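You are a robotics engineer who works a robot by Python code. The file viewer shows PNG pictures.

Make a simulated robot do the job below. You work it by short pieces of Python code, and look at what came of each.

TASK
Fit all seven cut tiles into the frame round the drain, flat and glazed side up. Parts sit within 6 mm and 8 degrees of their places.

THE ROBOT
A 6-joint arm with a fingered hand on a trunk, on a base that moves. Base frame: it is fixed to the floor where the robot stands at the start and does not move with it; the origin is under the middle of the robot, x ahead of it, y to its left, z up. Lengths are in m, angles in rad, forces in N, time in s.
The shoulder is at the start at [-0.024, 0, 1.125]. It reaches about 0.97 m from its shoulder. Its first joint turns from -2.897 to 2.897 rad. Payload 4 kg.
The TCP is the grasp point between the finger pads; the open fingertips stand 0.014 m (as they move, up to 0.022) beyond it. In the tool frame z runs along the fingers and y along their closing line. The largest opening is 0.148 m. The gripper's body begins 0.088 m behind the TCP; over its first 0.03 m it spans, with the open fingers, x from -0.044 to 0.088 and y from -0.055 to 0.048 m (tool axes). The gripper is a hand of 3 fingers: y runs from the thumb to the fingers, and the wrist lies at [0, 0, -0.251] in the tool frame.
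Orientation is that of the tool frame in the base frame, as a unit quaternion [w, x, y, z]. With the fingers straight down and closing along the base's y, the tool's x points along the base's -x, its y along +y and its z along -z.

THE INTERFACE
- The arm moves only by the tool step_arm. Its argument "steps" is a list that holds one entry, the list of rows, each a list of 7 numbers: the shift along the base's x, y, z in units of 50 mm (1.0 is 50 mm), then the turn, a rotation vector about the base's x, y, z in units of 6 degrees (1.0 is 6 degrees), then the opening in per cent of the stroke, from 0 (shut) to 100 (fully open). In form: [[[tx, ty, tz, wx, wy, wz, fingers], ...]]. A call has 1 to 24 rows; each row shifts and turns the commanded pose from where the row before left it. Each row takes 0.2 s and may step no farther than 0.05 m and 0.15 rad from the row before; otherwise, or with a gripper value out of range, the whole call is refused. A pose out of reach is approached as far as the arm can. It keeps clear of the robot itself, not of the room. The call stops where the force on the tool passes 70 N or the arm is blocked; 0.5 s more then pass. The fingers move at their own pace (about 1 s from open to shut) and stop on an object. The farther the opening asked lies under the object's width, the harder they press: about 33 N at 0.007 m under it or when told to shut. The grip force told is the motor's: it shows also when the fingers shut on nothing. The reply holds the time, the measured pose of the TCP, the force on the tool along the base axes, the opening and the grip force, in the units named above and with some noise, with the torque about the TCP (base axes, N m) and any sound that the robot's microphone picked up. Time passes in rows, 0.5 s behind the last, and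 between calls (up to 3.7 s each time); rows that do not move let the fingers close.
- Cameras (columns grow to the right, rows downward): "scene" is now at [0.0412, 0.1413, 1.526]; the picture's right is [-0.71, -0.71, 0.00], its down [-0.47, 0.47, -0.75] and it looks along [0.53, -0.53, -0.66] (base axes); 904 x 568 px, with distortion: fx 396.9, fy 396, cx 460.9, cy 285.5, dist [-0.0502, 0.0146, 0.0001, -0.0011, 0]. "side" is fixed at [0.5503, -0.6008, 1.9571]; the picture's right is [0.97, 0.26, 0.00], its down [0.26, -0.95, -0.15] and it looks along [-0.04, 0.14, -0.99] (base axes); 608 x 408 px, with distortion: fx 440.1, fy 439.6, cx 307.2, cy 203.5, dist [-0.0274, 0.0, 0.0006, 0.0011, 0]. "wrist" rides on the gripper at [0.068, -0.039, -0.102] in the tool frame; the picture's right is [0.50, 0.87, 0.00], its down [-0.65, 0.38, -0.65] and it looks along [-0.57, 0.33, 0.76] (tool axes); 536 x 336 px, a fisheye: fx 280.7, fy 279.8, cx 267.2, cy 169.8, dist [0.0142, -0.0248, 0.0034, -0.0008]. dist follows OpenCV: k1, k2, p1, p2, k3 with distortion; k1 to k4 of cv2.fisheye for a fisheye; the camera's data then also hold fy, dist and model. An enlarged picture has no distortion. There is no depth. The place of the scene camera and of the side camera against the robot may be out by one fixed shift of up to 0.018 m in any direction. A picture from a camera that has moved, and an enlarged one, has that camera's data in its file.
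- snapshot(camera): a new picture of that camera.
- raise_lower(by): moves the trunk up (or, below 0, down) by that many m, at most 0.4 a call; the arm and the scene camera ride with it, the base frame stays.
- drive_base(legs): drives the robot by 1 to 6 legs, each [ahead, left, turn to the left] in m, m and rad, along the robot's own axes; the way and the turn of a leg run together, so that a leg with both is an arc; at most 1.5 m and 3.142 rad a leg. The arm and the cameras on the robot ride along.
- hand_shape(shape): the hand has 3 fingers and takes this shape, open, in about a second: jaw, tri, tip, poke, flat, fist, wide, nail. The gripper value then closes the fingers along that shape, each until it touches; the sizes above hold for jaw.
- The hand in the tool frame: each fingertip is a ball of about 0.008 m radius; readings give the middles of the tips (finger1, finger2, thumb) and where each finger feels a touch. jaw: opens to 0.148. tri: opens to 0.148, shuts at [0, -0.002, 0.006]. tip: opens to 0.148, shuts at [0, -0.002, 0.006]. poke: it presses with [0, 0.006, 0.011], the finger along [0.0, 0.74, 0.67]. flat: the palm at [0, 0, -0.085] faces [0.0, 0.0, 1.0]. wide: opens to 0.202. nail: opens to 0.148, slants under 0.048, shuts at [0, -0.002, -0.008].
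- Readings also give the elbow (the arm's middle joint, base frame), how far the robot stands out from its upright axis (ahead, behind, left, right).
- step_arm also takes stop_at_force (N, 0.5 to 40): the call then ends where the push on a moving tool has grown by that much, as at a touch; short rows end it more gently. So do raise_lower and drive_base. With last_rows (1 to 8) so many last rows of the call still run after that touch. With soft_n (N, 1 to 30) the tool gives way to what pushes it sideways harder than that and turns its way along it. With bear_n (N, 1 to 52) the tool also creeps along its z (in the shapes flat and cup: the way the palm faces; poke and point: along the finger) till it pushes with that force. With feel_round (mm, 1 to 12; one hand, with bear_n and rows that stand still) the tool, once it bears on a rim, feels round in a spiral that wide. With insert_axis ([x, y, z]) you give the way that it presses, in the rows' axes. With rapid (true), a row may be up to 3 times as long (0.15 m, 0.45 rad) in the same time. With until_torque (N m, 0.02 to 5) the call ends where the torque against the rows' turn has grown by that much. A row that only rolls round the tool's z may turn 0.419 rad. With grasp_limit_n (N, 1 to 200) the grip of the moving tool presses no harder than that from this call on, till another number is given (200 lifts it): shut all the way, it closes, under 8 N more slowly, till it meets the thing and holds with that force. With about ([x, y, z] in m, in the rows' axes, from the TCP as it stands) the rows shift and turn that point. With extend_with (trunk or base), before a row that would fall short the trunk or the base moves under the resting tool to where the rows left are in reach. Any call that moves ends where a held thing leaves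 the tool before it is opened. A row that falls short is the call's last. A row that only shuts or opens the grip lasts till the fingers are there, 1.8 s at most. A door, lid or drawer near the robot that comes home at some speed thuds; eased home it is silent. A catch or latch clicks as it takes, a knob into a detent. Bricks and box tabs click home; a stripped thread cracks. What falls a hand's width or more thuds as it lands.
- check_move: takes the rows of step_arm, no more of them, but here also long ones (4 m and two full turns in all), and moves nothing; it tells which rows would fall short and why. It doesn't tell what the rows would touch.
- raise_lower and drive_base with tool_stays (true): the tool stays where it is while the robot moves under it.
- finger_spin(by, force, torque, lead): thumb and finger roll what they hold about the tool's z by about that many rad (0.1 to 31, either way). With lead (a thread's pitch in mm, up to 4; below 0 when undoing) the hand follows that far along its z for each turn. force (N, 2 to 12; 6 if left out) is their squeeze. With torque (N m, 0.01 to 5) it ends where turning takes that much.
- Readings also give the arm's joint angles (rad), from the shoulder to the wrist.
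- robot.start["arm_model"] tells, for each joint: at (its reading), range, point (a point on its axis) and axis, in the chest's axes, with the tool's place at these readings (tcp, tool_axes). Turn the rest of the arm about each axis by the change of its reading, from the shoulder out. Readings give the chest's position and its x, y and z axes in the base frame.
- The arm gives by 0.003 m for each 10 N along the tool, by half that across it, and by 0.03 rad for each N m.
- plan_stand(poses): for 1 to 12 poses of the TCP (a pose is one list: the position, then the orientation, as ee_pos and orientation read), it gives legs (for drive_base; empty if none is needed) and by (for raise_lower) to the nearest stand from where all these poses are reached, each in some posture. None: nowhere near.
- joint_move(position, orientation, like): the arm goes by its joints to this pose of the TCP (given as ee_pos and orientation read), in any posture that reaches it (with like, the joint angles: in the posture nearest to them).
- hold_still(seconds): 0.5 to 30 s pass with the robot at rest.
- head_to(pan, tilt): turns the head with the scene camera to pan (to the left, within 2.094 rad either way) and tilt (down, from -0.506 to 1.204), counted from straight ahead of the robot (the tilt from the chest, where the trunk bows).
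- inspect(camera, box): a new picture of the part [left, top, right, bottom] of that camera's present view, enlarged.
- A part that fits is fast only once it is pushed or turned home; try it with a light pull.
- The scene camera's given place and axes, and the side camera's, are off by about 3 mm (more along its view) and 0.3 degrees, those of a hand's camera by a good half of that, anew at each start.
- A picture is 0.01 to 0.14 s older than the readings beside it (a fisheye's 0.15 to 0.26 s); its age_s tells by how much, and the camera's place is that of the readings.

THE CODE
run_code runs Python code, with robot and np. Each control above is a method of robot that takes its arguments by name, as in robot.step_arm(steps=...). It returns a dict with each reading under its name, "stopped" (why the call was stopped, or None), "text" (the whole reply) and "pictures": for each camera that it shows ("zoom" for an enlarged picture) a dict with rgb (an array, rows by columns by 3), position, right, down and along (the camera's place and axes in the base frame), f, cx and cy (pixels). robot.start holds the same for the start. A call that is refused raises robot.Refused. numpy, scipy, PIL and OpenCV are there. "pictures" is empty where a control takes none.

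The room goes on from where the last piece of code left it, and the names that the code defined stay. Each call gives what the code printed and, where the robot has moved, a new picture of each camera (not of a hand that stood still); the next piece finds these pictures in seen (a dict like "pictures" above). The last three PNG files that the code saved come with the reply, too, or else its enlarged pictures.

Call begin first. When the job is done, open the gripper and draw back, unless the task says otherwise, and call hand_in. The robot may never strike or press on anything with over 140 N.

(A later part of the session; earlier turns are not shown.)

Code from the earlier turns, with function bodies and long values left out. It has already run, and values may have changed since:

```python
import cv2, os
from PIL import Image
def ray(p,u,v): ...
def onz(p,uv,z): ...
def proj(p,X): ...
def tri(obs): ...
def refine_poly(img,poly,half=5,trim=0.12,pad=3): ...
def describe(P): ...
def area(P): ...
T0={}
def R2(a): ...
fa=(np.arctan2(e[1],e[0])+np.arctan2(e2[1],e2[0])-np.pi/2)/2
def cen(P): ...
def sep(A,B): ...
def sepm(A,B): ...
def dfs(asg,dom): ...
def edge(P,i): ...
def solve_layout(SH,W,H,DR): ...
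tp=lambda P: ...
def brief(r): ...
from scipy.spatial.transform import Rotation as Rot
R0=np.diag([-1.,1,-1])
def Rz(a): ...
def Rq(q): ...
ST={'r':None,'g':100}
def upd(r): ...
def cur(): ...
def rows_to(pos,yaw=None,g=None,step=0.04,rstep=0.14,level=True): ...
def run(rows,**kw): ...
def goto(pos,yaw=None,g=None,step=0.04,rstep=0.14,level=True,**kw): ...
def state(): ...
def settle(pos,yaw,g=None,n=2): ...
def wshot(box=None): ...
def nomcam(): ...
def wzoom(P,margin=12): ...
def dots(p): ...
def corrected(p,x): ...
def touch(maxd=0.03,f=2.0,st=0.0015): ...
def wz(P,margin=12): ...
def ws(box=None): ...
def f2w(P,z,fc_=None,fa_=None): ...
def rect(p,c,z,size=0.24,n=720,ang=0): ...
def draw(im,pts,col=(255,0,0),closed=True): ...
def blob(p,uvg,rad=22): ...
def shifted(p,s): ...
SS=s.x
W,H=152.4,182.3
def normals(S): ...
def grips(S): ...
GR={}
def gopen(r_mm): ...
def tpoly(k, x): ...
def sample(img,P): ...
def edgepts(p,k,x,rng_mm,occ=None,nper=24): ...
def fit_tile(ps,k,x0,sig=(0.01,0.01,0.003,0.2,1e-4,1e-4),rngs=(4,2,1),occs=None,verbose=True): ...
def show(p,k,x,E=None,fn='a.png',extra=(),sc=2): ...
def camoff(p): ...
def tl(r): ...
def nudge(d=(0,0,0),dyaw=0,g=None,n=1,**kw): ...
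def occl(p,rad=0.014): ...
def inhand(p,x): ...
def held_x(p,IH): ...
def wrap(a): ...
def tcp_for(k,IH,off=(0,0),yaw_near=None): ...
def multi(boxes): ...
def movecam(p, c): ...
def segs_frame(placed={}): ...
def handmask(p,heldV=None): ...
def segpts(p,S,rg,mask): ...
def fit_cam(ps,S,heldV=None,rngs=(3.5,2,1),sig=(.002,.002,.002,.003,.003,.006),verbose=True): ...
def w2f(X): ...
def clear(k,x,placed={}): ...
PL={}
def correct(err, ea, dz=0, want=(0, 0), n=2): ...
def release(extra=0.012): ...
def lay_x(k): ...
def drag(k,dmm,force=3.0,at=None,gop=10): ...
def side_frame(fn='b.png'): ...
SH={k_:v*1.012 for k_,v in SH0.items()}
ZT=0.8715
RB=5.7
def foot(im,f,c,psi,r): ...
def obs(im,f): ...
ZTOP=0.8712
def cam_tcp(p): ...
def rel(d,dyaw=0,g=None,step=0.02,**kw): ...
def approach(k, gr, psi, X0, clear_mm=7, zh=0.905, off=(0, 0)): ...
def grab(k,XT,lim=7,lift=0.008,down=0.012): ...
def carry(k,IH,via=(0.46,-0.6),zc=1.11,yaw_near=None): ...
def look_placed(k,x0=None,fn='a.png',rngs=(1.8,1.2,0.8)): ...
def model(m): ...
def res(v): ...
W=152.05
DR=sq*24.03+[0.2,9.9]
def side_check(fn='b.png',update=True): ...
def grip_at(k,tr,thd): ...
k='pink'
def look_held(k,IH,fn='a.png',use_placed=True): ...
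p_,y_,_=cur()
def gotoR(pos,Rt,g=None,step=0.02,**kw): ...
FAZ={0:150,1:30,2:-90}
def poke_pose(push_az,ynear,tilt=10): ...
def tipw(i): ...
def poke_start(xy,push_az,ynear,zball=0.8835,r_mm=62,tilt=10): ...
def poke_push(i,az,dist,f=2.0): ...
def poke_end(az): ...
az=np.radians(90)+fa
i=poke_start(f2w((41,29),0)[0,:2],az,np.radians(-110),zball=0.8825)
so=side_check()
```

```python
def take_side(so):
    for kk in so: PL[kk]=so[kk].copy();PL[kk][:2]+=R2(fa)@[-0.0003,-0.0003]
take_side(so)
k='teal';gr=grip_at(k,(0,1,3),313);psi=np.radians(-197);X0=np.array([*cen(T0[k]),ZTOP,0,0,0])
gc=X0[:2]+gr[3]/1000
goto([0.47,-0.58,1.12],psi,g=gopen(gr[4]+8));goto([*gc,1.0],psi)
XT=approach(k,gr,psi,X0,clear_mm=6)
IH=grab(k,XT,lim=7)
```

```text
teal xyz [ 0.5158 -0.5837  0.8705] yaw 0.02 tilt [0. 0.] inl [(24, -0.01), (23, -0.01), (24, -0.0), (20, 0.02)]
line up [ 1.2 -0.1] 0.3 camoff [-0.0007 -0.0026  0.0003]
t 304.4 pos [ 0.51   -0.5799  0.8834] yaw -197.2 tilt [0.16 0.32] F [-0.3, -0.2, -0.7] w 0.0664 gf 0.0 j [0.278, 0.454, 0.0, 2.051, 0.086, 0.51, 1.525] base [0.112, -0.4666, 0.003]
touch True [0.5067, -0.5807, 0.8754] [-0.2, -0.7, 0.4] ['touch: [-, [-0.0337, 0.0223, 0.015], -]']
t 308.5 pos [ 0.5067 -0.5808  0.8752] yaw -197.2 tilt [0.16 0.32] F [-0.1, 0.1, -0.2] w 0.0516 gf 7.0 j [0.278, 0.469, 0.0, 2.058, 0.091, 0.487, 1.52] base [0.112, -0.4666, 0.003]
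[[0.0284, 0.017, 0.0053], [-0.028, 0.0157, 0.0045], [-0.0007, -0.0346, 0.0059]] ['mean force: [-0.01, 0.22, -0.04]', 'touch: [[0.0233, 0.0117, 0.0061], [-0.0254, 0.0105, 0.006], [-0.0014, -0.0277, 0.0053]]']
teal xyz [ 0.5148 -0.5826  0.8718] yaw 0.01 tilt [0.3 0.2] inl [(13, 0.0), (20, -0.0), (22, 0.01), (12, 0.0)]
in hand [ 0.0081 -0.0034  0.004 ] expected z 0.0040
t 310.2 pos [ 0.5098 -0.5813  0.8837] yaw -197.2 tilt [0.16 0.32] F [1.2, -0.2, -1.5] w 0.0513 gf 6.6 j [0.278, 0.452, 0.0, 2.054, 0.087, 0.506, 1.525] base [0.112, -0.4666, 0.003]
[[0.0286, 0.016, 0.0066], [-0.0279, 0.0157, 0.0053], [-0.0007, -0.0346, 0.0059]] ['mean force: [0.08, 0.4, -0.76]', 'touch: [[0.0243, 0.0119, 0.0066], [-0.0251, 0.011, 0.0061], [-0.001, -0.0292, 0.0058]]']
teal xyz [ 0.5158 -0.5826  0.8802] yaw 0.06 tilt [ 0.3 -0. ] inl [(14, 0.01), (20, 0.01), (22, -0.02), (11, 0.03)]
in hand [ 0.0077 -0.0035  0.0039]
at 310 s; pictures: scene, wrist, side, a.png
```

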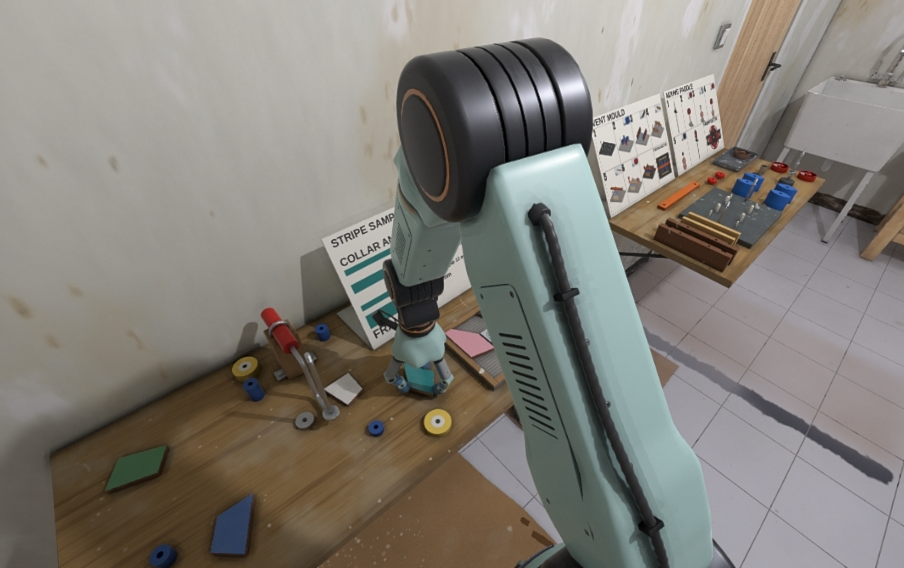

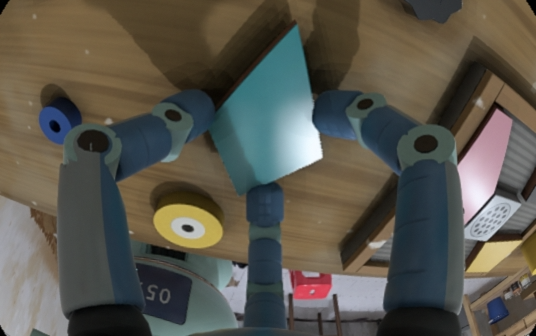

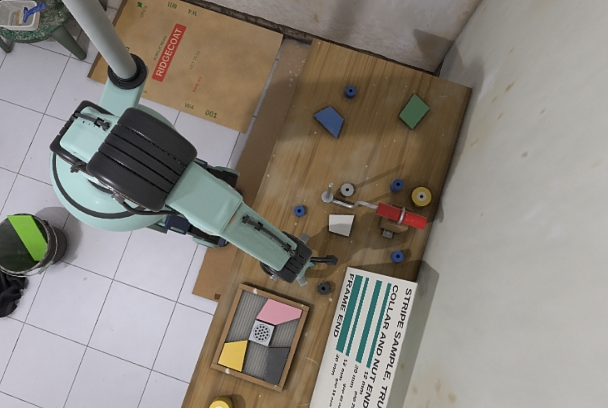

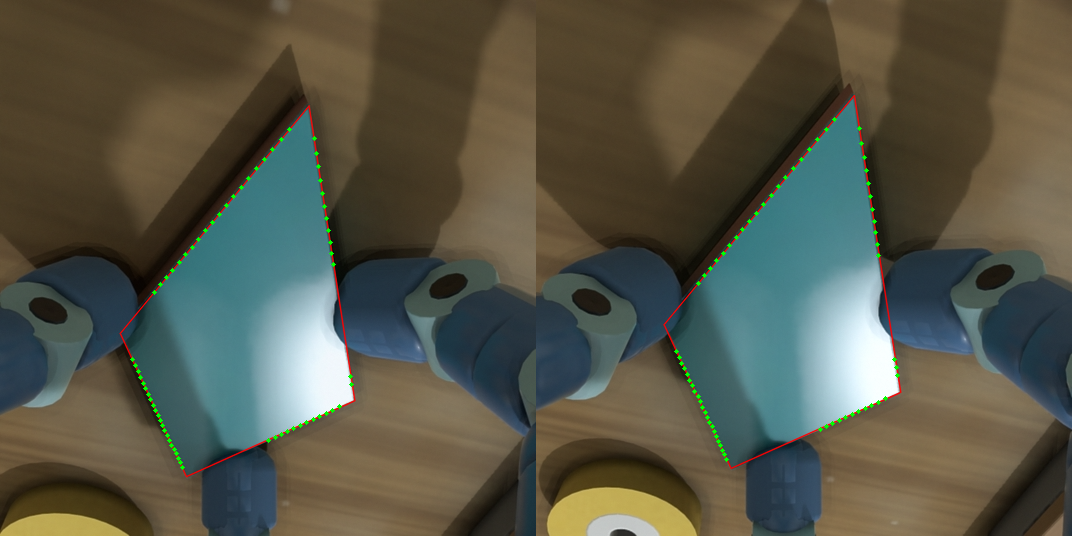

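```python
from scipy.optimize import minimize
def best_off(k):
    def f(v):
        x=lay_x(k);x[:2]+=R2(fa)@v[:2]/1000;x[3]+=np.radians(v[2])
        P=w2f(tpoly(k,x));o=[P[:,0].min()+W/2,W/2-P[:,0].max(),P[:,1].min()+H/2,H/2-P[:,1].max(),sep(P,DR)]+[sep(P,w2f(tpoly(kk,xx))) for kk,xx in PL.items() if kk!=k]
        return np.log(np.sum(np.exp(-np.array(o)*1.5)))+0.01*(v**2).sum()
    v=minimize(f,np.zeros(3),method='Nelder-Mead',options=dict(initial_simplex=np.r_[np.zeros((1,3)),np.eye(3)*0.5])).x
    x=lay_x(k);x[:2]+=R2(fa)@v[:2]/1000;x[3]+=np.radians(v[2]);print('best',v.round(2),clear(k,x,{a_:b_ for a_,b_ in PL.items() if a_!=k}));return v
v=best_off(k)
carry(k,IH,via=(0.51,-0.68),zc=0.95)
xc,err,ea,IH=look_held(k,IH)
r=correct(err,ea-np.radians(v[2]),0.9005-ST['r']['ee_pos'][2],want=v[:2],n=4);state();print(tl(r))
xc,err,ea,IH=look_held(k,IH)
```

```text
best [-0.49  0.32 -0.33] {'R': 1.5, 'drain': 1.6, 'dark': 3.3, 'pink': 3.3}
to [ 0.5352 -0.7646] -137.3616137748604
t 316.5 pos [ 0.5344 -0.763   0.9078] yaw -136.9 tilt [-0.11 -0.04] F [0.4, 0.3, -0.1] w 0.0512 gf 6.8 j [0.595, 0.602, 0.0, 1.674, 0.105, 0.757, 0.157] base [0.112, -0.4666, 0.003]
[[0.0276, 0.0149, 0.0061], [-0.0279, 0.0149, 0.0058], [0.0002, -0.035, 0.006]] ['mean force: [-0.07, -0.27, -0.42]', 'touch: [[0.0243, 0.0112, 0.006], [-0.0252, 0.0096, 0.0054], [-0.001, -0.0288, 0.0055]]']
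teal xyz [ 0.5372 -0.7553  0.9048] yaw 60.40 tilt [-1.5  0.6] inl [(14, 0.0), (19, -0.03), (21, -0.01), (11, 0.01)]
cam corr [ 0.7 -1.4 -2.7  4.3  0.9  1.2] drain0:31/-0.06 drain3:4/0.26 in1:65/-0.90 in2:57/0.01 in3:20/-0.08 out1:105/0.10 out2:60/-0.02 out3:28/-0.37 yellow1:42/-0.64 yellow2:3/0.08 dark0:52/-0.10 pink0:15/-1.02 pink2:35/-0.19 pink3:8/-0.10 pink4:31/-0.11
tile top z 0.9018 (tcp-0.0060) err mm [-0.55  0.57] deg 0.52 tilt [-1.3  0.6] {'R': 1.3, 'drain': 1.4, 'dark': 3.8, 'pink': 2.4}
t 317.9 pos [ 0.5352 -0.7618  0.9002] yaw -138.1 tilt [-0.07 -0.15] F [0.6, 0.4, -0.8] w 0.0512 gf 7.4 j [0.593, 0.614, 0.0, 1.674, 0.105, 0.744, 0.175] base [0.112, -0.4666, 0.003]
['mean force: [-0.12, -0.35, -0.79]', 'touch: [[0.0246, 0.0106, 0.0061], [-0.0244, 0.01, 0.0058], [-0.0014, -0.0286, 0.0058]]']
teal xyz [ 0.5376 -0.7553  0.8959] yaw 59.39 tilt [-1.6  0.6] inl [(14, 0.0), (19, -0.0), (20, 0.0), (11, 0.01)]
cam corr [ 0.6 -1.7 -0.4  3.7  1.3  1. ] drain0:32/-0.07 in1:65/-0.88 in2:58/-0.00 in3:18/-0.09 out1:101/0.07 out2:59/-0.01 out3:30/-0.40 yellow1:38/-0.66 dark0:53/-0.12 pink0:13/-1.03 pink2:32/-0.18 pink3:8/-0.09 pink4:30/-0.16
tile top z 0.8952 (tcp-0.0050) err mm [-0.34  0.26] deg -0.50 tilt [-1.3  0.7] {'R': 1.4, 'drain': 1.6, 'dark': 3.2, 'pink': 3.6}
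at 318 s; pictures: scene, wrist, side, a.png
```

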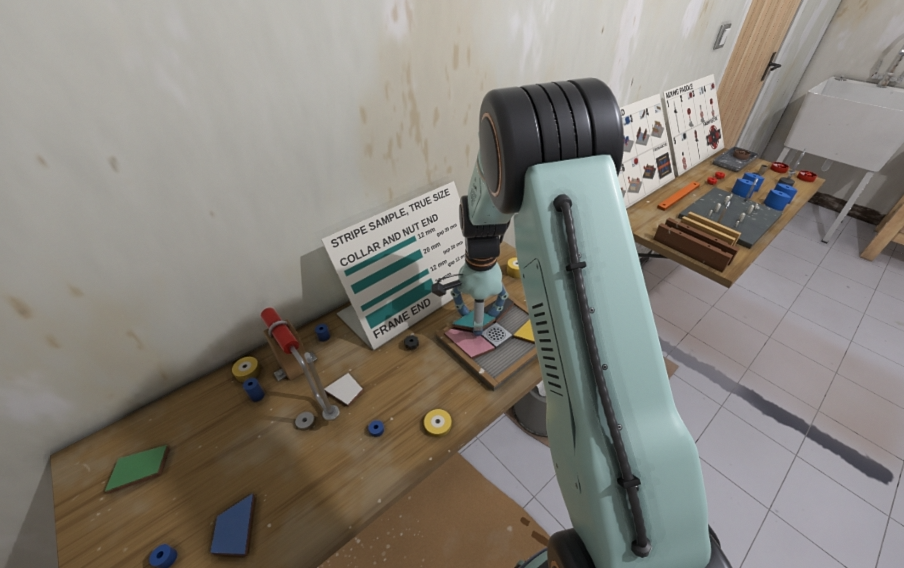

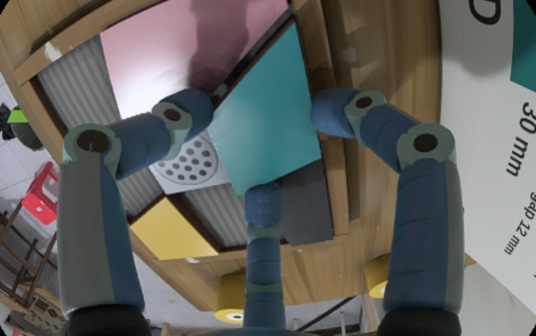

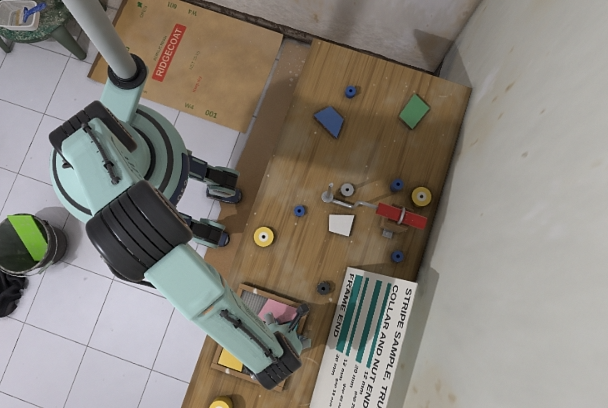

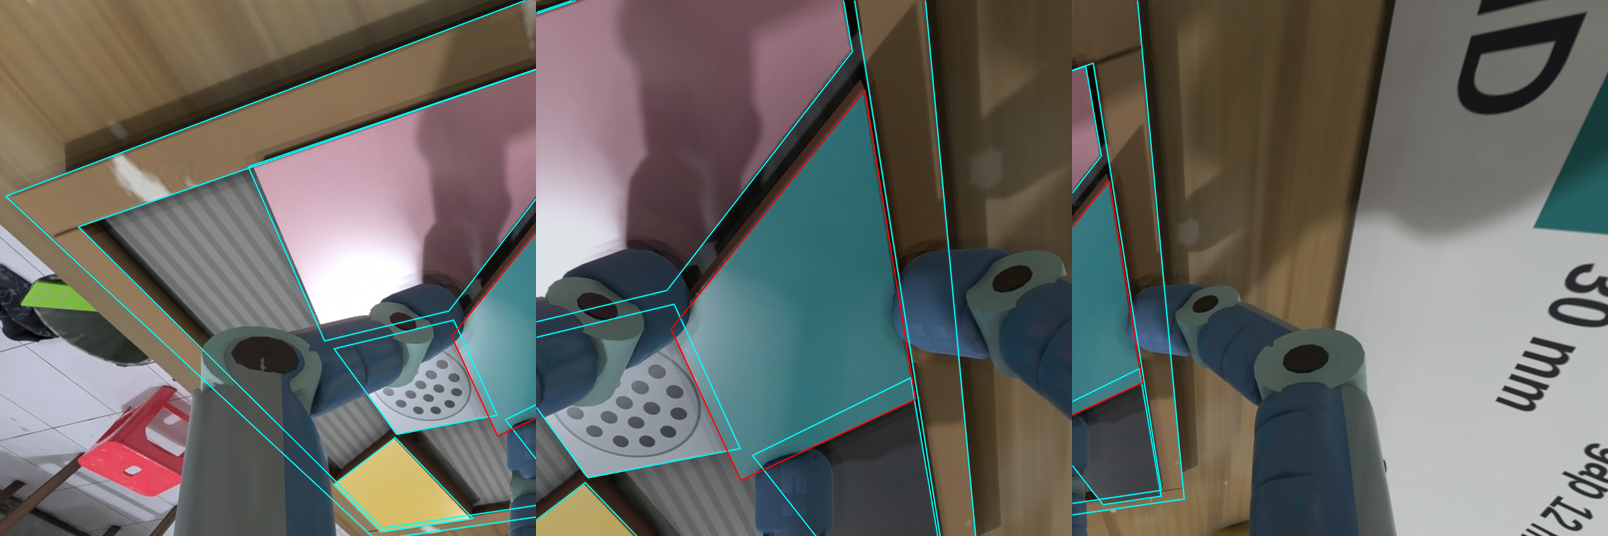

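```python
r=touch(0.008,f=1.5,st=0.0007);print(r['stopped'],r['ft_force'],tl(r));state()
xc,err,ea,IH=look_held(k,IH,fn='b.png')
if min(clear(k,xc,PL).values())>0.9:
    nudge((0,0,0.0005));release(0.010);nudge((0,0,0.025),n=3);nudge(g=75,n=2)
    PL[k]=look_placed(k)
```

```text
stopped in row 8: the force on the tool changed by as much as was asked; the commanded pose now lies on the row's line, as far along as the tool got [-0.3, 0.0, 0.7] ['touch: [[0.0242, 0.0114, 0.0057], [-0.0254, 0.0108, 0.0073], [-0.0005, -0.0295, 0.0062]]']
t 319.9 pos [ 0.5353 -0.7637  0.8969] yaw -138.1 tilt [-0.02 -0.25] F [-0.3, 0.0, 0.7] w 0.0512 gf 7.3 j [0.593, 0.621, 0.0, 1.674, 0.105, 0.737, 0.175] base [0.112, -0.4666, 0.003]
teal xyz [ 0.5376 -0.7566  0.8933] yaw 59.46 tilt [-1.6  0.8] inl [(13, 0.01), (19, -0.0), (22, 0.01), (11, -0.0)]
cam corr [ 0.5 -0.4 -2.   3.7  0.9  0.9] drain0:34/-0.05 in1:66/-0.89 in2:58/-0.09 in3:22/-0.14 out1:101/0.02 out2:57/-0.01 out3:29/-0.35 yellow1:35/-0.68 dark0:54/-0.11 pink0:13/-0.91 pink2:17/-0.37 pink3:8/-0.09 pink4:30/-0.11
tile top z 0.8911 (tcp-0.0058) err mm [-0.43  0.31] deg -0.44 tilt [-1.4  0.9] {'R': 1.5, 'drain': 1.6, 'dark': 3.3, 'pink': 3.5}
['mean force: [-0.11, -0.07, -0.13]']
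0.0587 [0.0, 0.4, -1.0] ['mean force: [-0.16, 0.48, 0.39]']
cam corr [ 0.  -1.2 -2.5  4.3 -3.   2.1] drain0:34/-0.17 drain1:17/-0.47 drain2:18/-0.34 drain3:22/-0.02 in1:70/-0.91 in2:58/-0.01 in3:28/-0.89 out1:137/0.10 out2:61/-0.10 out3:22/0.10 yellow1:34/-0.40 yellow2:27/0.19 yellow3:18/0.03 dark0:55/-0.09 dark1:26/0.26 dark2:21/-0.27 pink0:6/-1.15 pink1:14/-0.41 pink2:3/-0.01 pink3:8/-0.20 pink4:32/-0.19
teal xyz [ 0.5382 -0.7575  0.8808] yaw 60.77 tilt [-0.7  1.3] inl [(24, -0.03), (22, 0.0), (24, -0.02), (24, 0.0)]
top z 0.8808 err [-0.2  -0.61] deg 0.82 corner z [-2.3 -3.1 -1.6 -1. ] {'R': 0.8, 'drain': 1.6, 'dark': 2.6, 'pink': 3.4}
at 324 s; pictures: scene, wrist, side, b.png, a.png
```

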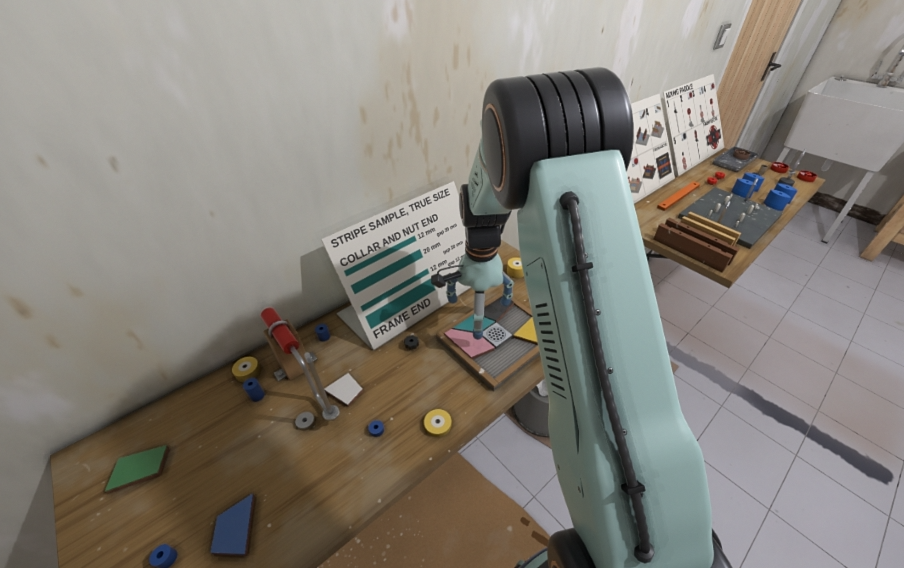

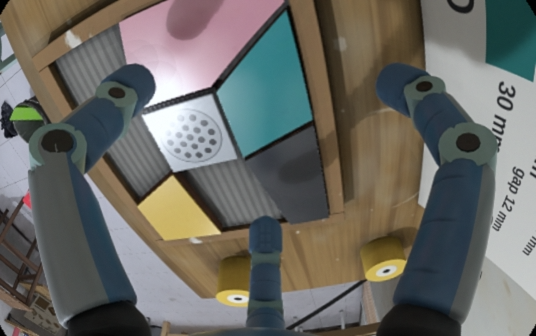

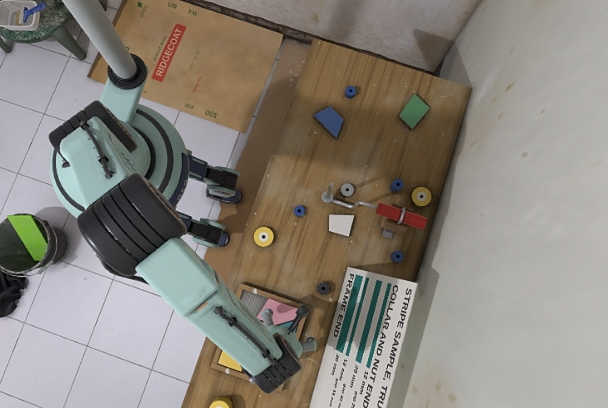

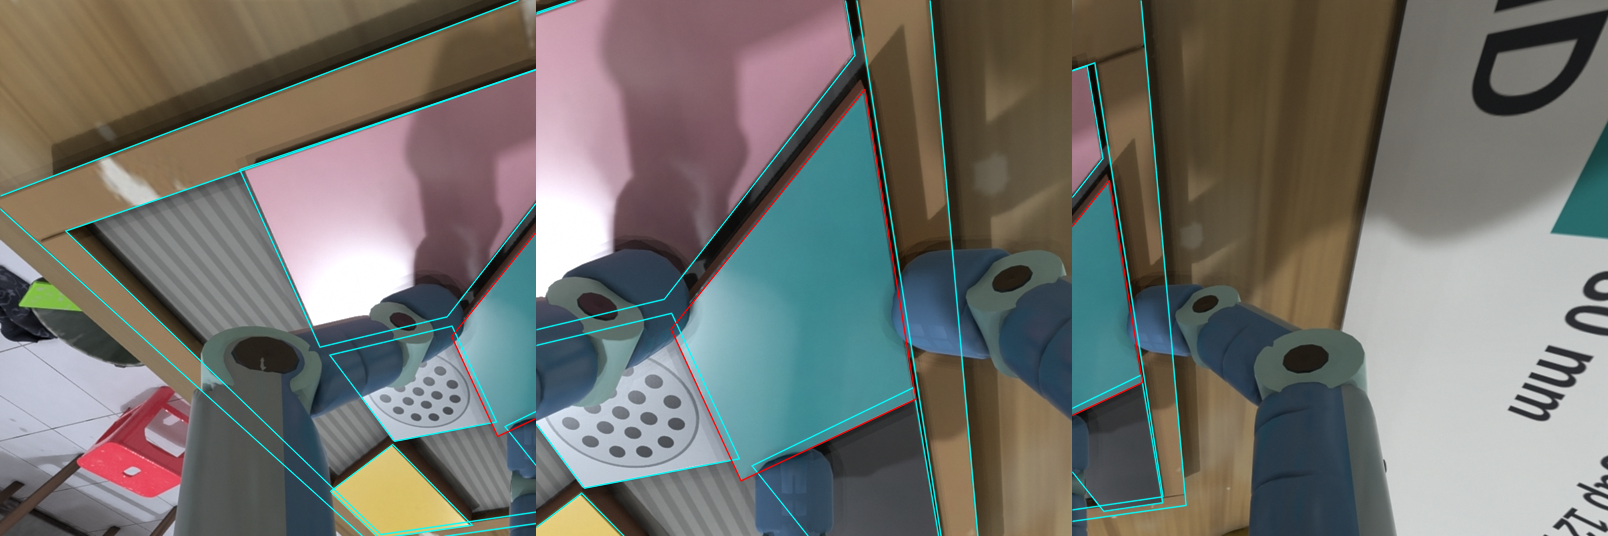

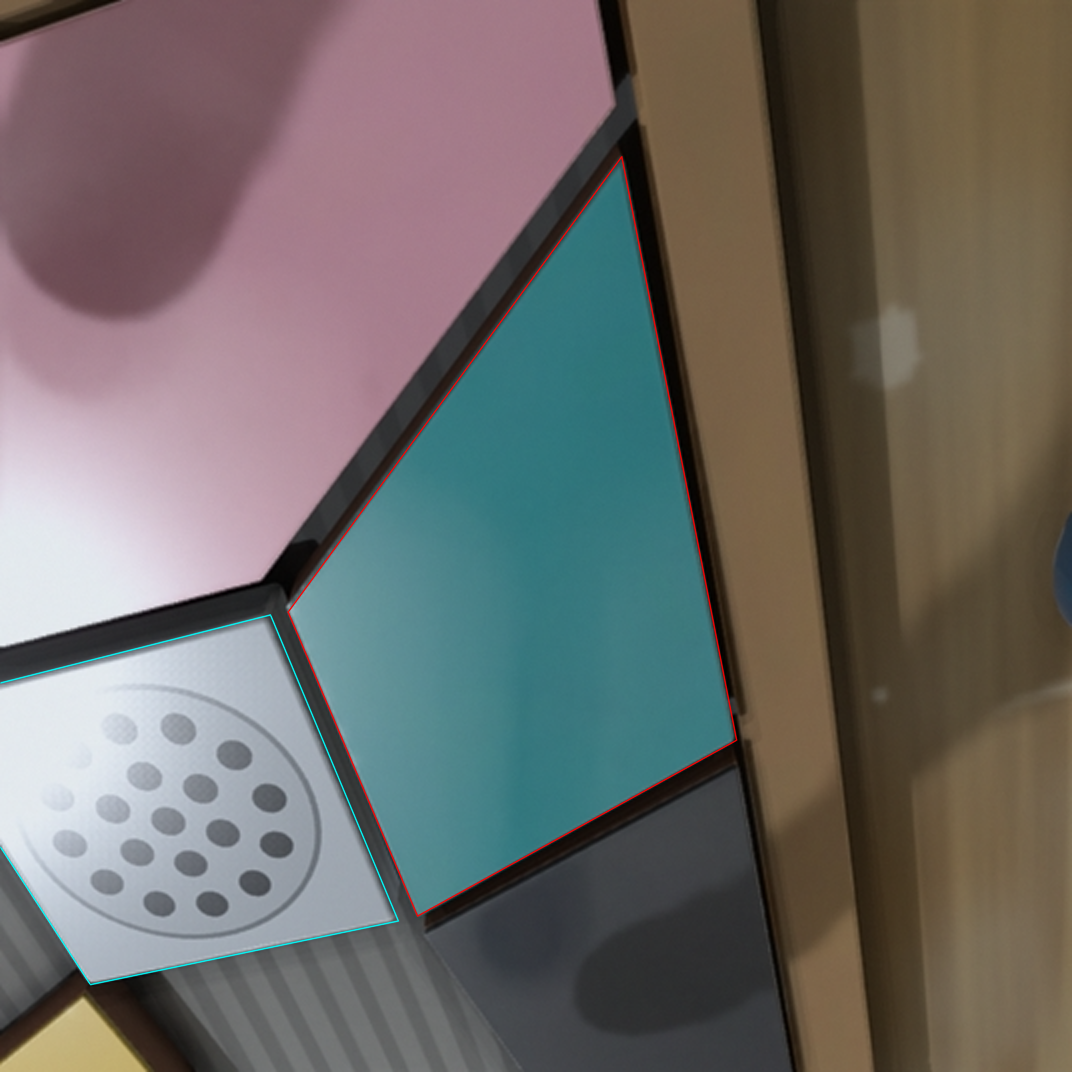

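```python
p_,y_,_=cur();goto([*p_[:2],0.96],y_)
az=fa
i=poke_start(f2w((-30,67),0)[0,:2],az,np.radians(-100),zball=0.8825)
poke_push(i,az,0.013,f=2.0)
poke_end(az)
goto([0.44,-0.55,1.12],np.radians(-60));goto([0.44,-0.40,1.12],np.radians(-30));upd(robot.hold_still(seconds=0.5))
so=side_check();take_side(so)
```

```text
finger 2 yaw -94.0 None [-28.8  67.5] 0.8811 []
!! stopped in row 13: the force on the tool changed by as much as was asked; the commanded pose now lies on the row's line, as far along as the tool got []
True [-21.3  66.4] 0.8819 [-3.0, -0.4, 0.1] ['touch: [-, -, [-0.0007, -0.0576, 0.0075]]']
drain off [-0.95 -0.61]
yellow side err [0.7  0.91] deg -0.17 | wrist [0.33 0.6 ]
dark side err [ 0.67 -1.2 ] deg 0.24 | wrist [ 0.31 -1.45]
pink side err [ 1.48 -0.07] deg 1.70 | wrist [-1.07  1.54]
teal side err [0.36 0.06] deg 0.88 | wrist [-0.2  -0.61]
at 340 s; pictures: scene, wrist, side, b.png
```

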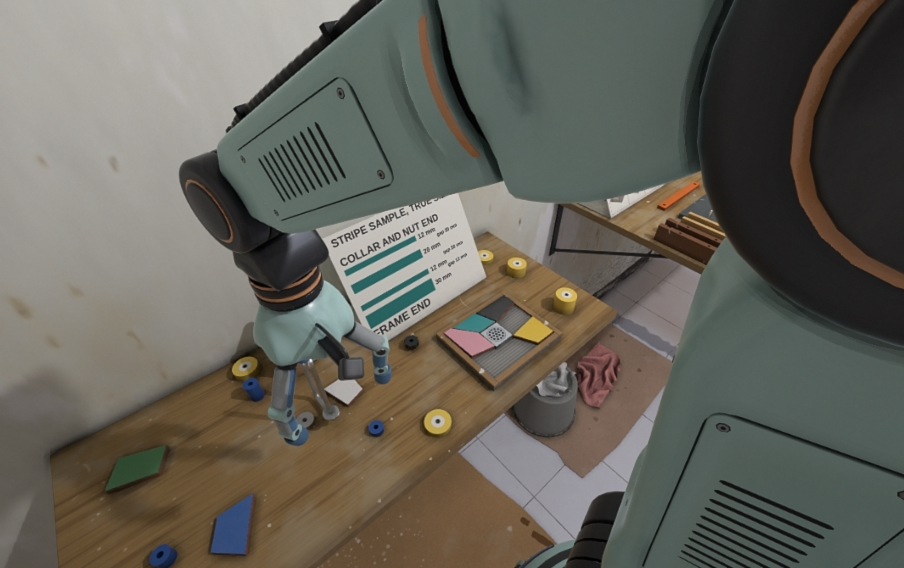

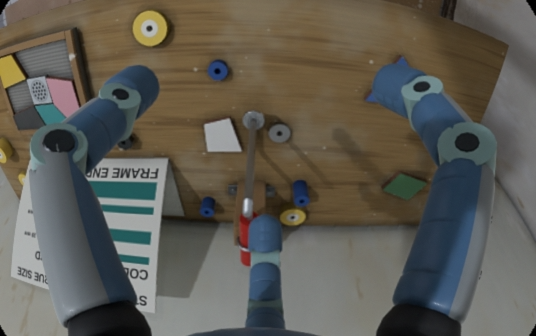

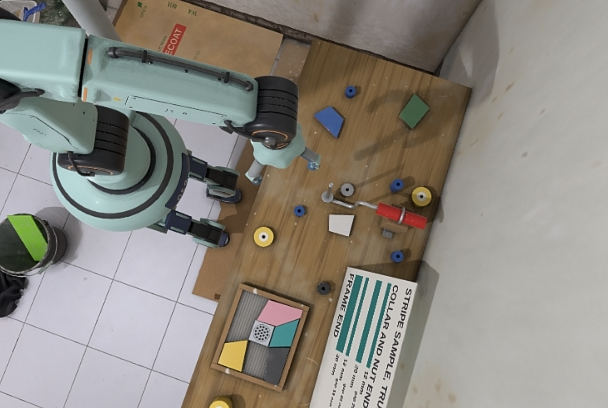

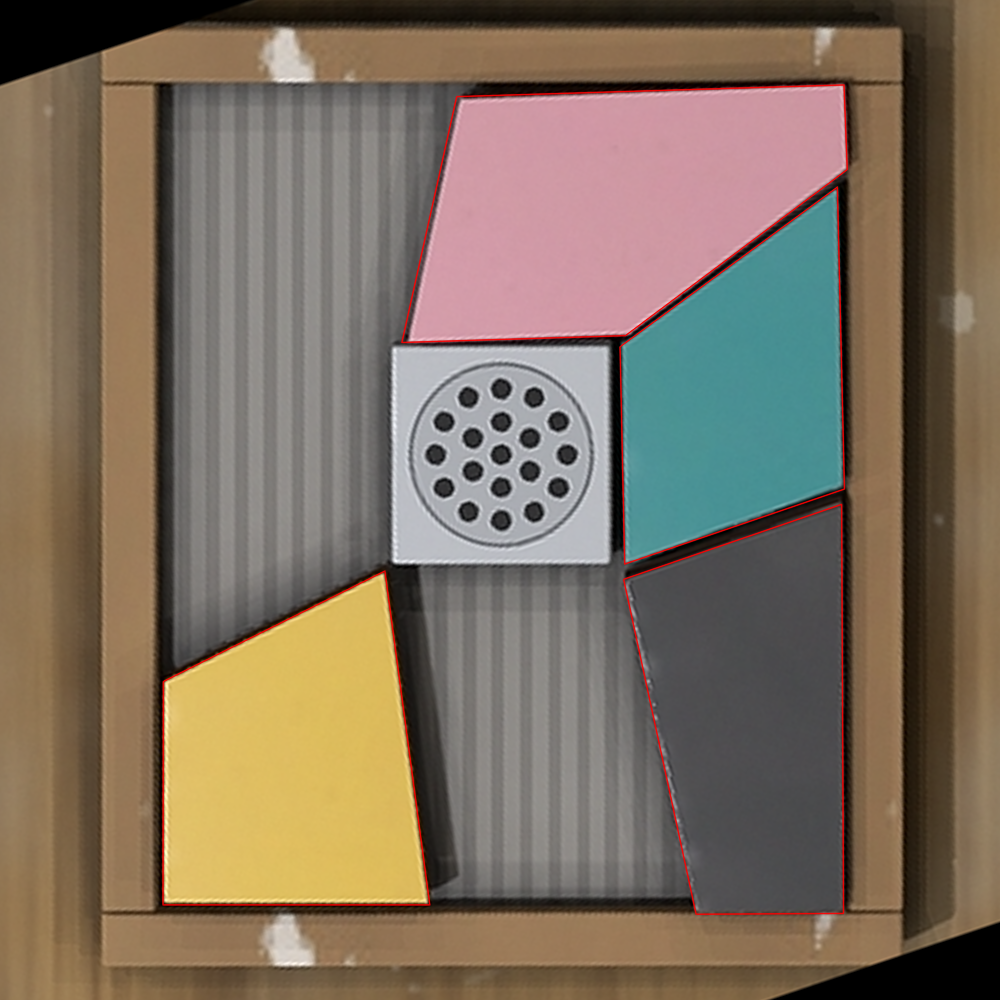

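```python
k='white';S=SH[k];N,T,L=normals(S);print(T0[k],np.degrees(np.arctan2(N[:,1],N[:,0])),L)
def pinch(thE,sW):
    uE=np.array([np.cos(thE),np.sin(thE)]);uW=R2(2*np.pi/3)@uE
    BW=S[3]+T[3]*sW+N[3]*RB
    rr=(N[1]@S[1]+RB-N[1]@BW)/(N[1]@(uE-uW));c=BW-rr*uW;BE=c+rr*uE;uS=R2(2*np.pi/3)@uW
    print('c',c.round(1),'r %.1f'%rr,'E pos %.1f of %.1f'%((BE-S[1])@T[1],L[1]),'south finger gap %.1f'%((c+rr*uS-S[0])@N[0]-RB))
    return (0,None,thE,c,rr)
for sW in (10,14,18): gp=pinch(np.radians(37),sW)
gp=pinch(np.radians(37),14)
sdw=shifted(robot.inspect(camera='side',box=[270,150,430,310])['pictures']['zoom'],SS)
im,f=rect(sdw,(0.60,-0.50),ZT,size=0.32,n=1000);obs(im,f)
foot(im,f,cen(T0[k])+gp[3]/1000,np.radians(7),gp[4]/1000+0.005)
Image.fromarray(im).save('a.png')
im,f=rect(sdw,(0.60,-0.50),ZT,size=0.32,n=1000);obs(im,f)
mv=np.array([-0.012,-0.048])
foot(im,f,cen(T0[k])+gp[3]/1000+mv,np.radians(7),gp[4]/1000+0.005);draw(im,f(T0[k]+mv),(255,255,255))
im2,f=rect(sdw,(0.60,-0.50),ZT,size=0.32,n=1000);obs(im2,f);draw(im2,f(T0[k]+mv),(255,255,255))
foot(im2,f,cen(T0[k])+GR[k][0][3]/1000+mv,np.radians(-24),0.039)
Image.fromarray(cv2.resize(np.hstack([im,im2]),None,fx=.75,fy=.75,interpolation=cv2.INTER_AREA)).save('b.png')
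```

```text
[[ 0.5777 -0.4905]
 [ 0.6277 -0.4913]
 [ 0.6283 -0.4368]
 [ 0.5682 -0.4514]] [ -90.949    -0.5958  103.6852 -166.3676] [50.6086 55.1674 62.5379 40.6765]
c [  0.1 -11.6] r 40.4 E pos 37.9 of 55.2 south finger gap 21.2
c [  0.5 -15.2] r 39.8 E pos 33.9 of 55.2 south finger gap 24.3
c [  0.9 -18.9] r 39.3 E pos 29.9 of 55.2 south finger gap 27.4
c [  0.5 -15.2] r 39.8 E pos 33.9 of 55.2 south finger gap 24.3
at 340 s; pictures: a.png, b.png
```

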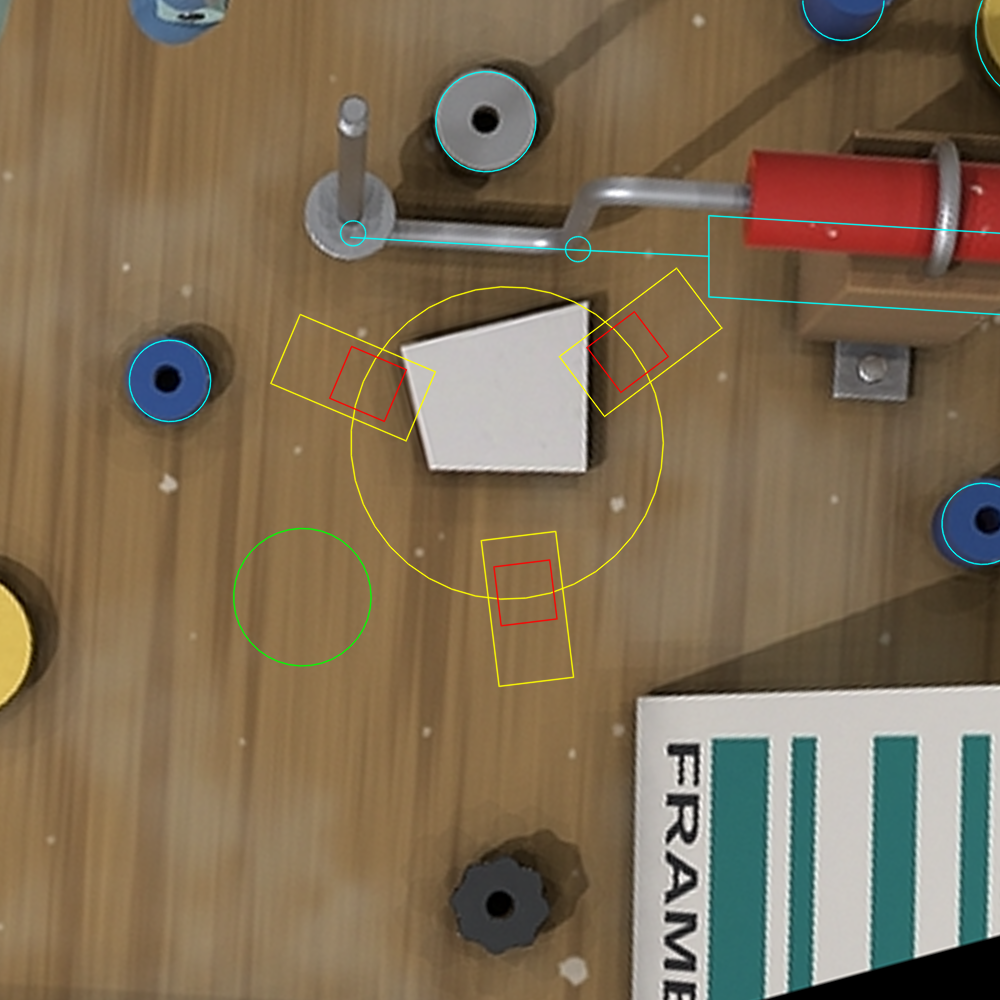

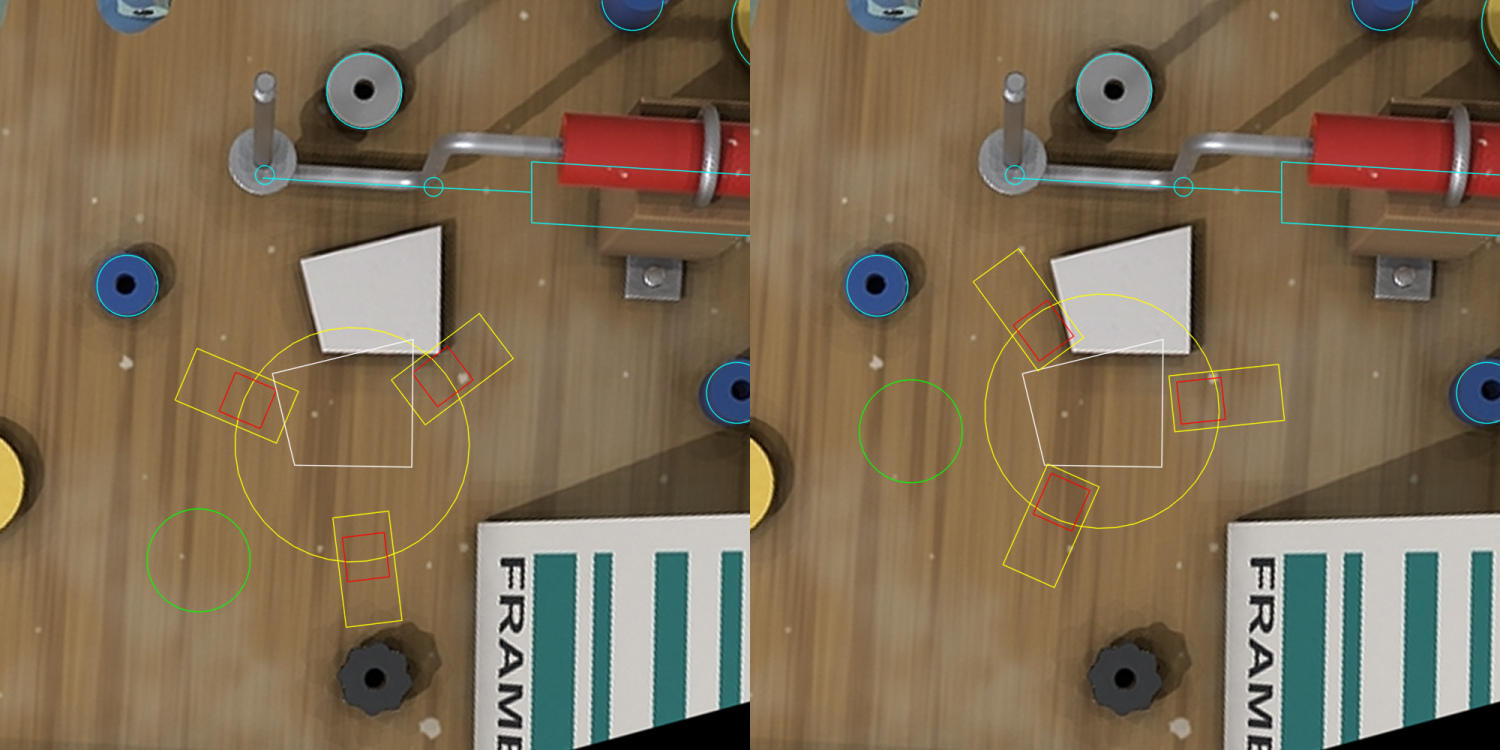

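```python
psi=np.radians(7);X0=np.array([*cen(T0[k]),ZTOP,0,0,0]);gc=X0[:2]+gp[3]/1000
goto([0.47,-0.53,1.12],psi,g=gopen(gp[4]+7));goto([0.56,-0.545,1.12],psi);goto([0.56,-0.545,0.96],psi);goto([0.585,-0.53,0.894],psi,step=0.02);nudge(n=2);state()
p=wz(tpoly(k,X0),20);XT,E=fit_tile(p,k,X0,sig=(0.01,0.01,0.002,0.2,1e-4,1e-4),occs=occl(p,0.02))
r=goto([*(gc+[0,0.001]),0.893],psi,step=0.004,stop_at_force=2.5);nudge(n=2);state()
p=wz(tpoly(k,X0),30);XT,E=fit_tile(p,k,X0,sig=(0.01,0.01,0.002,0.2,1e-4,1e-4),occs=occl(p,0.012));show(p,k,XT,E)
d=XT[:2]+gp[3]/1000-cam_tcp(p)[:2];print(d*1000)
```

```text
t 345.3 pos [ 0.5842 -0.5306  0.8947] yaw 7.0 tilt [0.11 0.12] F [0.4, 0.0, -0.1] w 0.0766 gf 0.0 j [0.136, 0.536, 0.0, 1.82, 0.035, 0.653, -1.852] base [0.112, -0.4666, 0.003]
white xyz [ 0.6005 -0.4689  0.8734] yaw -0.07 tilt [ 0. -0.] inl [(16, 0.03), (15, 0.04), (24, 0.02), (24, 0.01)]
t 349.1 pos [ 0.6031 -0.4788  0.8921] yaw 7.0 tilt [0.11 0.12] F [0.2, -0.3, 0.0] w 0.0766 gf 0.1 j [0.031, 0.565, 0.0, 1.763, 0.012, 0.677, -1.73] base [0.112, -0.4666, 0.003]
white xyz [ 0.6011 -0.4671  0.8715] yaw -0.02 tilt [ 0. -0.] inl [(24, -0.01), (24, 0.04), (21, -0.02), (17, 0.02)]
[-1.0053 -2.2773]
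at 349 s; pictures: scene, wrist, side, a.png
```

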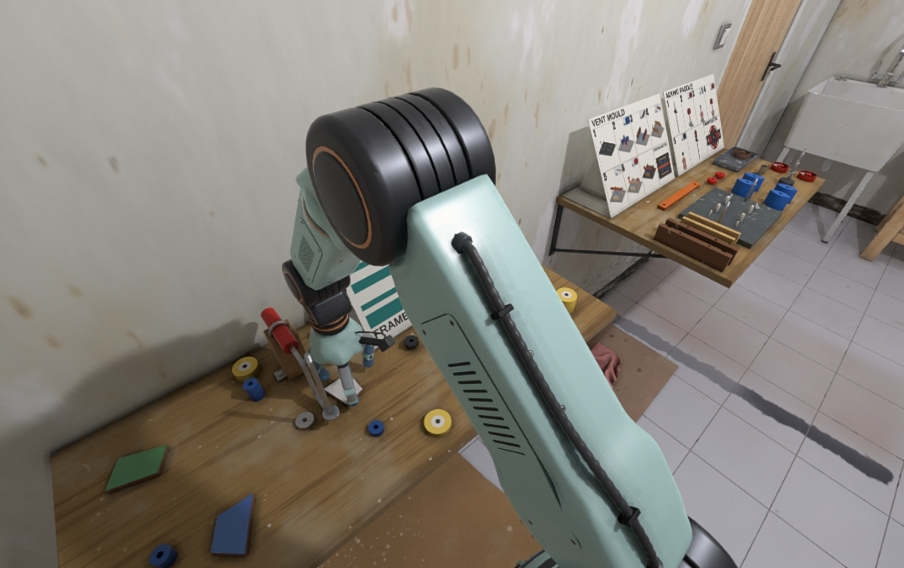

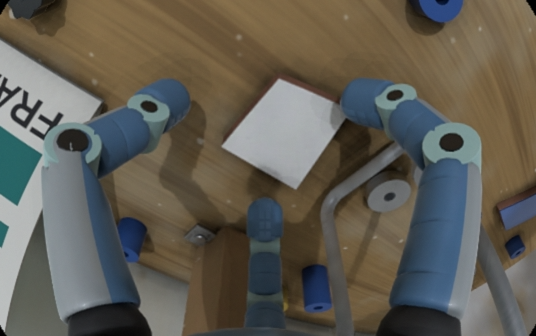

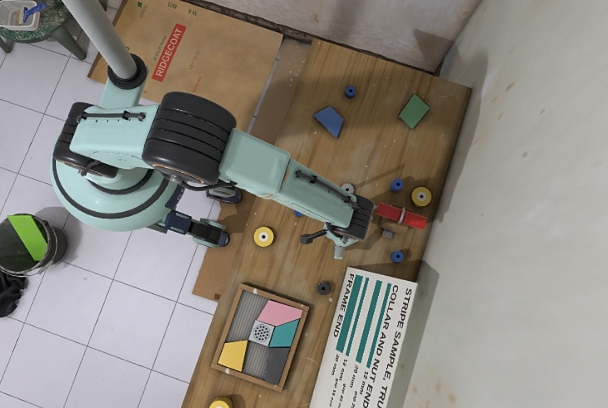

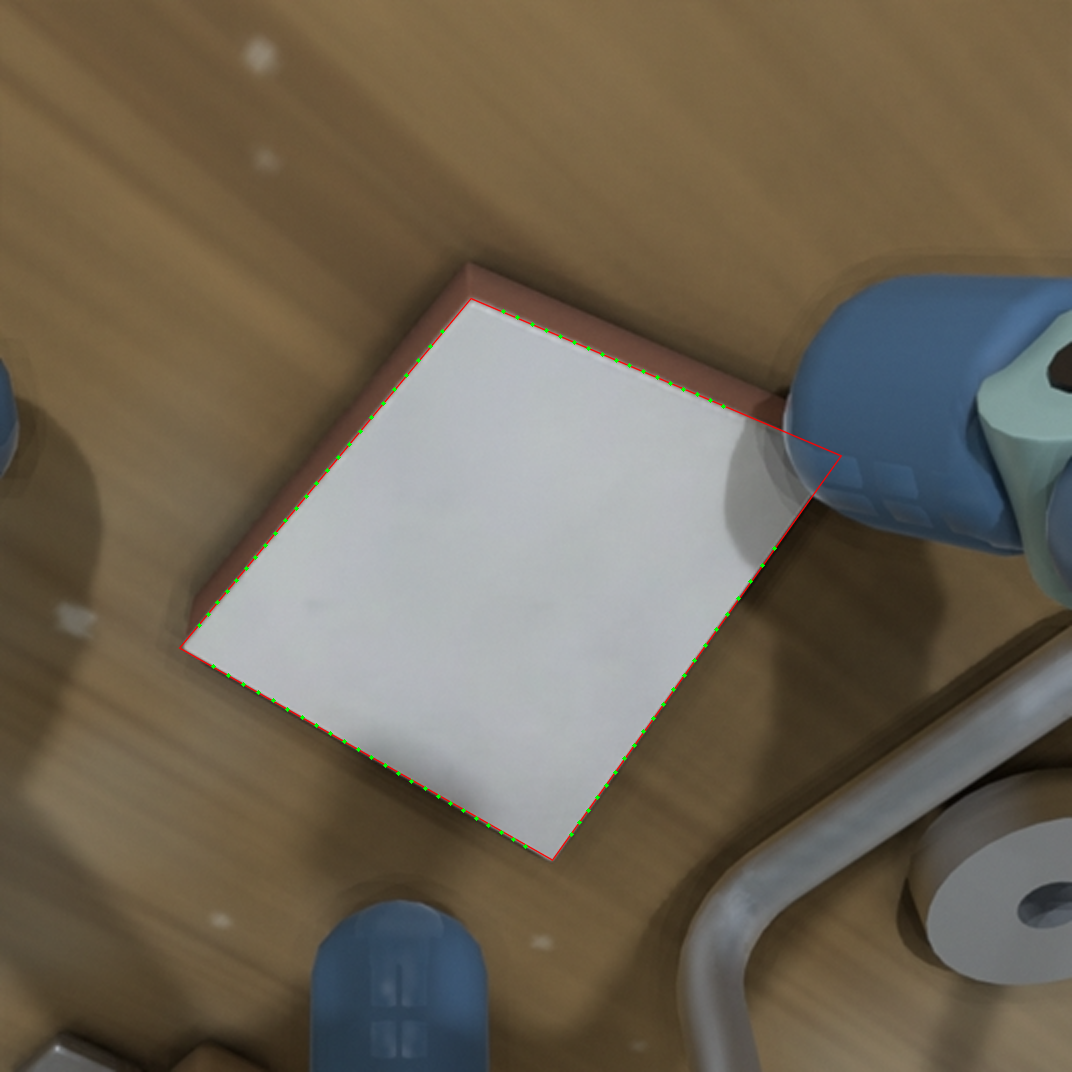

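```python
rel((*d,0));r=nudge((0,0,-0.009),n=5,stop_at_force=2.5)
r=touch(0.011,f=1.8,st=0.001);print(r['ee_pos'],tl(r))
if r['ee_pos'][2]<0.8785:
    nudge((0,0,0.001))
    r=nudge(g=gopen(gp[4]-4),grasp_limit_n=5);r=nudge(n=2);state();print(r['fingertips'],tl(r))
    r=rel((-0.004,-0.02,0),step=0.004);r=nudge(n=2);state();print(r['fingertips'],tl(r))
    Xg=XT.copy();Xg[:2]+=[-0.004,-0.021]
    p=wz(tpoly(k,Xg),30);Xg,E=fit_tile(p,k,Xg,sig=(0.01,0.01,0.002,0.2,1e-4,1e-4),rngs=(6,3,1.5),occs=occl(p,0.012));show(p,k,Xg,E)
```

```text
[0.602, -0.4824, 0.8759] ['touch: [[0.0416, 0.0223, 0.0152], -, -]']
t 355.8 pos [ 0.6018 -0.4823  0.8762] yaw 7.0 tilt [0.11 0.12] F [-0.6, -0.6, -0.2] w 0.0584 gf 5.3 j [0.037, 0.595, 0.0, 1.77, 0.012, 0.641, -1.737] base [0.112, -0.4666, 0.003]
[[0.0356, 0.0179, 0.0061], [-0.0339, 0.0159, 0.0062], [0.0, -0.0337, 0.0049]] ['mean force: [-0.02, 0.19, -0.37]', 'touch: [[0.0292, 0.0182, 0.0058], [-0.0278, 0.0172, 0.0062], -]']
t 357.9 pos [ 0.5972 -0.5021  0.8752] yaw 7.0 tilt [0.11 0.12] F [0.3, -0.5, -0.2] w 0.0584 gf 4.8 j [0.075, 0.59, 0.0, 1.782, 0.023, 0.634, -1.782] base [0.112, -0.4666, 0.003]
[[0.0356, 0.0169, 0.0059], [-0.0339, 0.0159, 0.0062], [0.0, -0.0337, 0.0049]] ['mean force: [-0.22, -0.56, 0.03]', 'touch: [[0.0294, 0.0183, 0.0061], [-0.0283, 0.0169, 0.0056], -]']
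white xyz [ 0.5968 -0.4934  0.872 ] yaw -0.89 tilt [ 0. -0.] inl [(24, -0.02), (12, 0.04), (24, -0.02), (9, 0.07)]
at 358 s; pictures: scene, wrist, side, a.png
```

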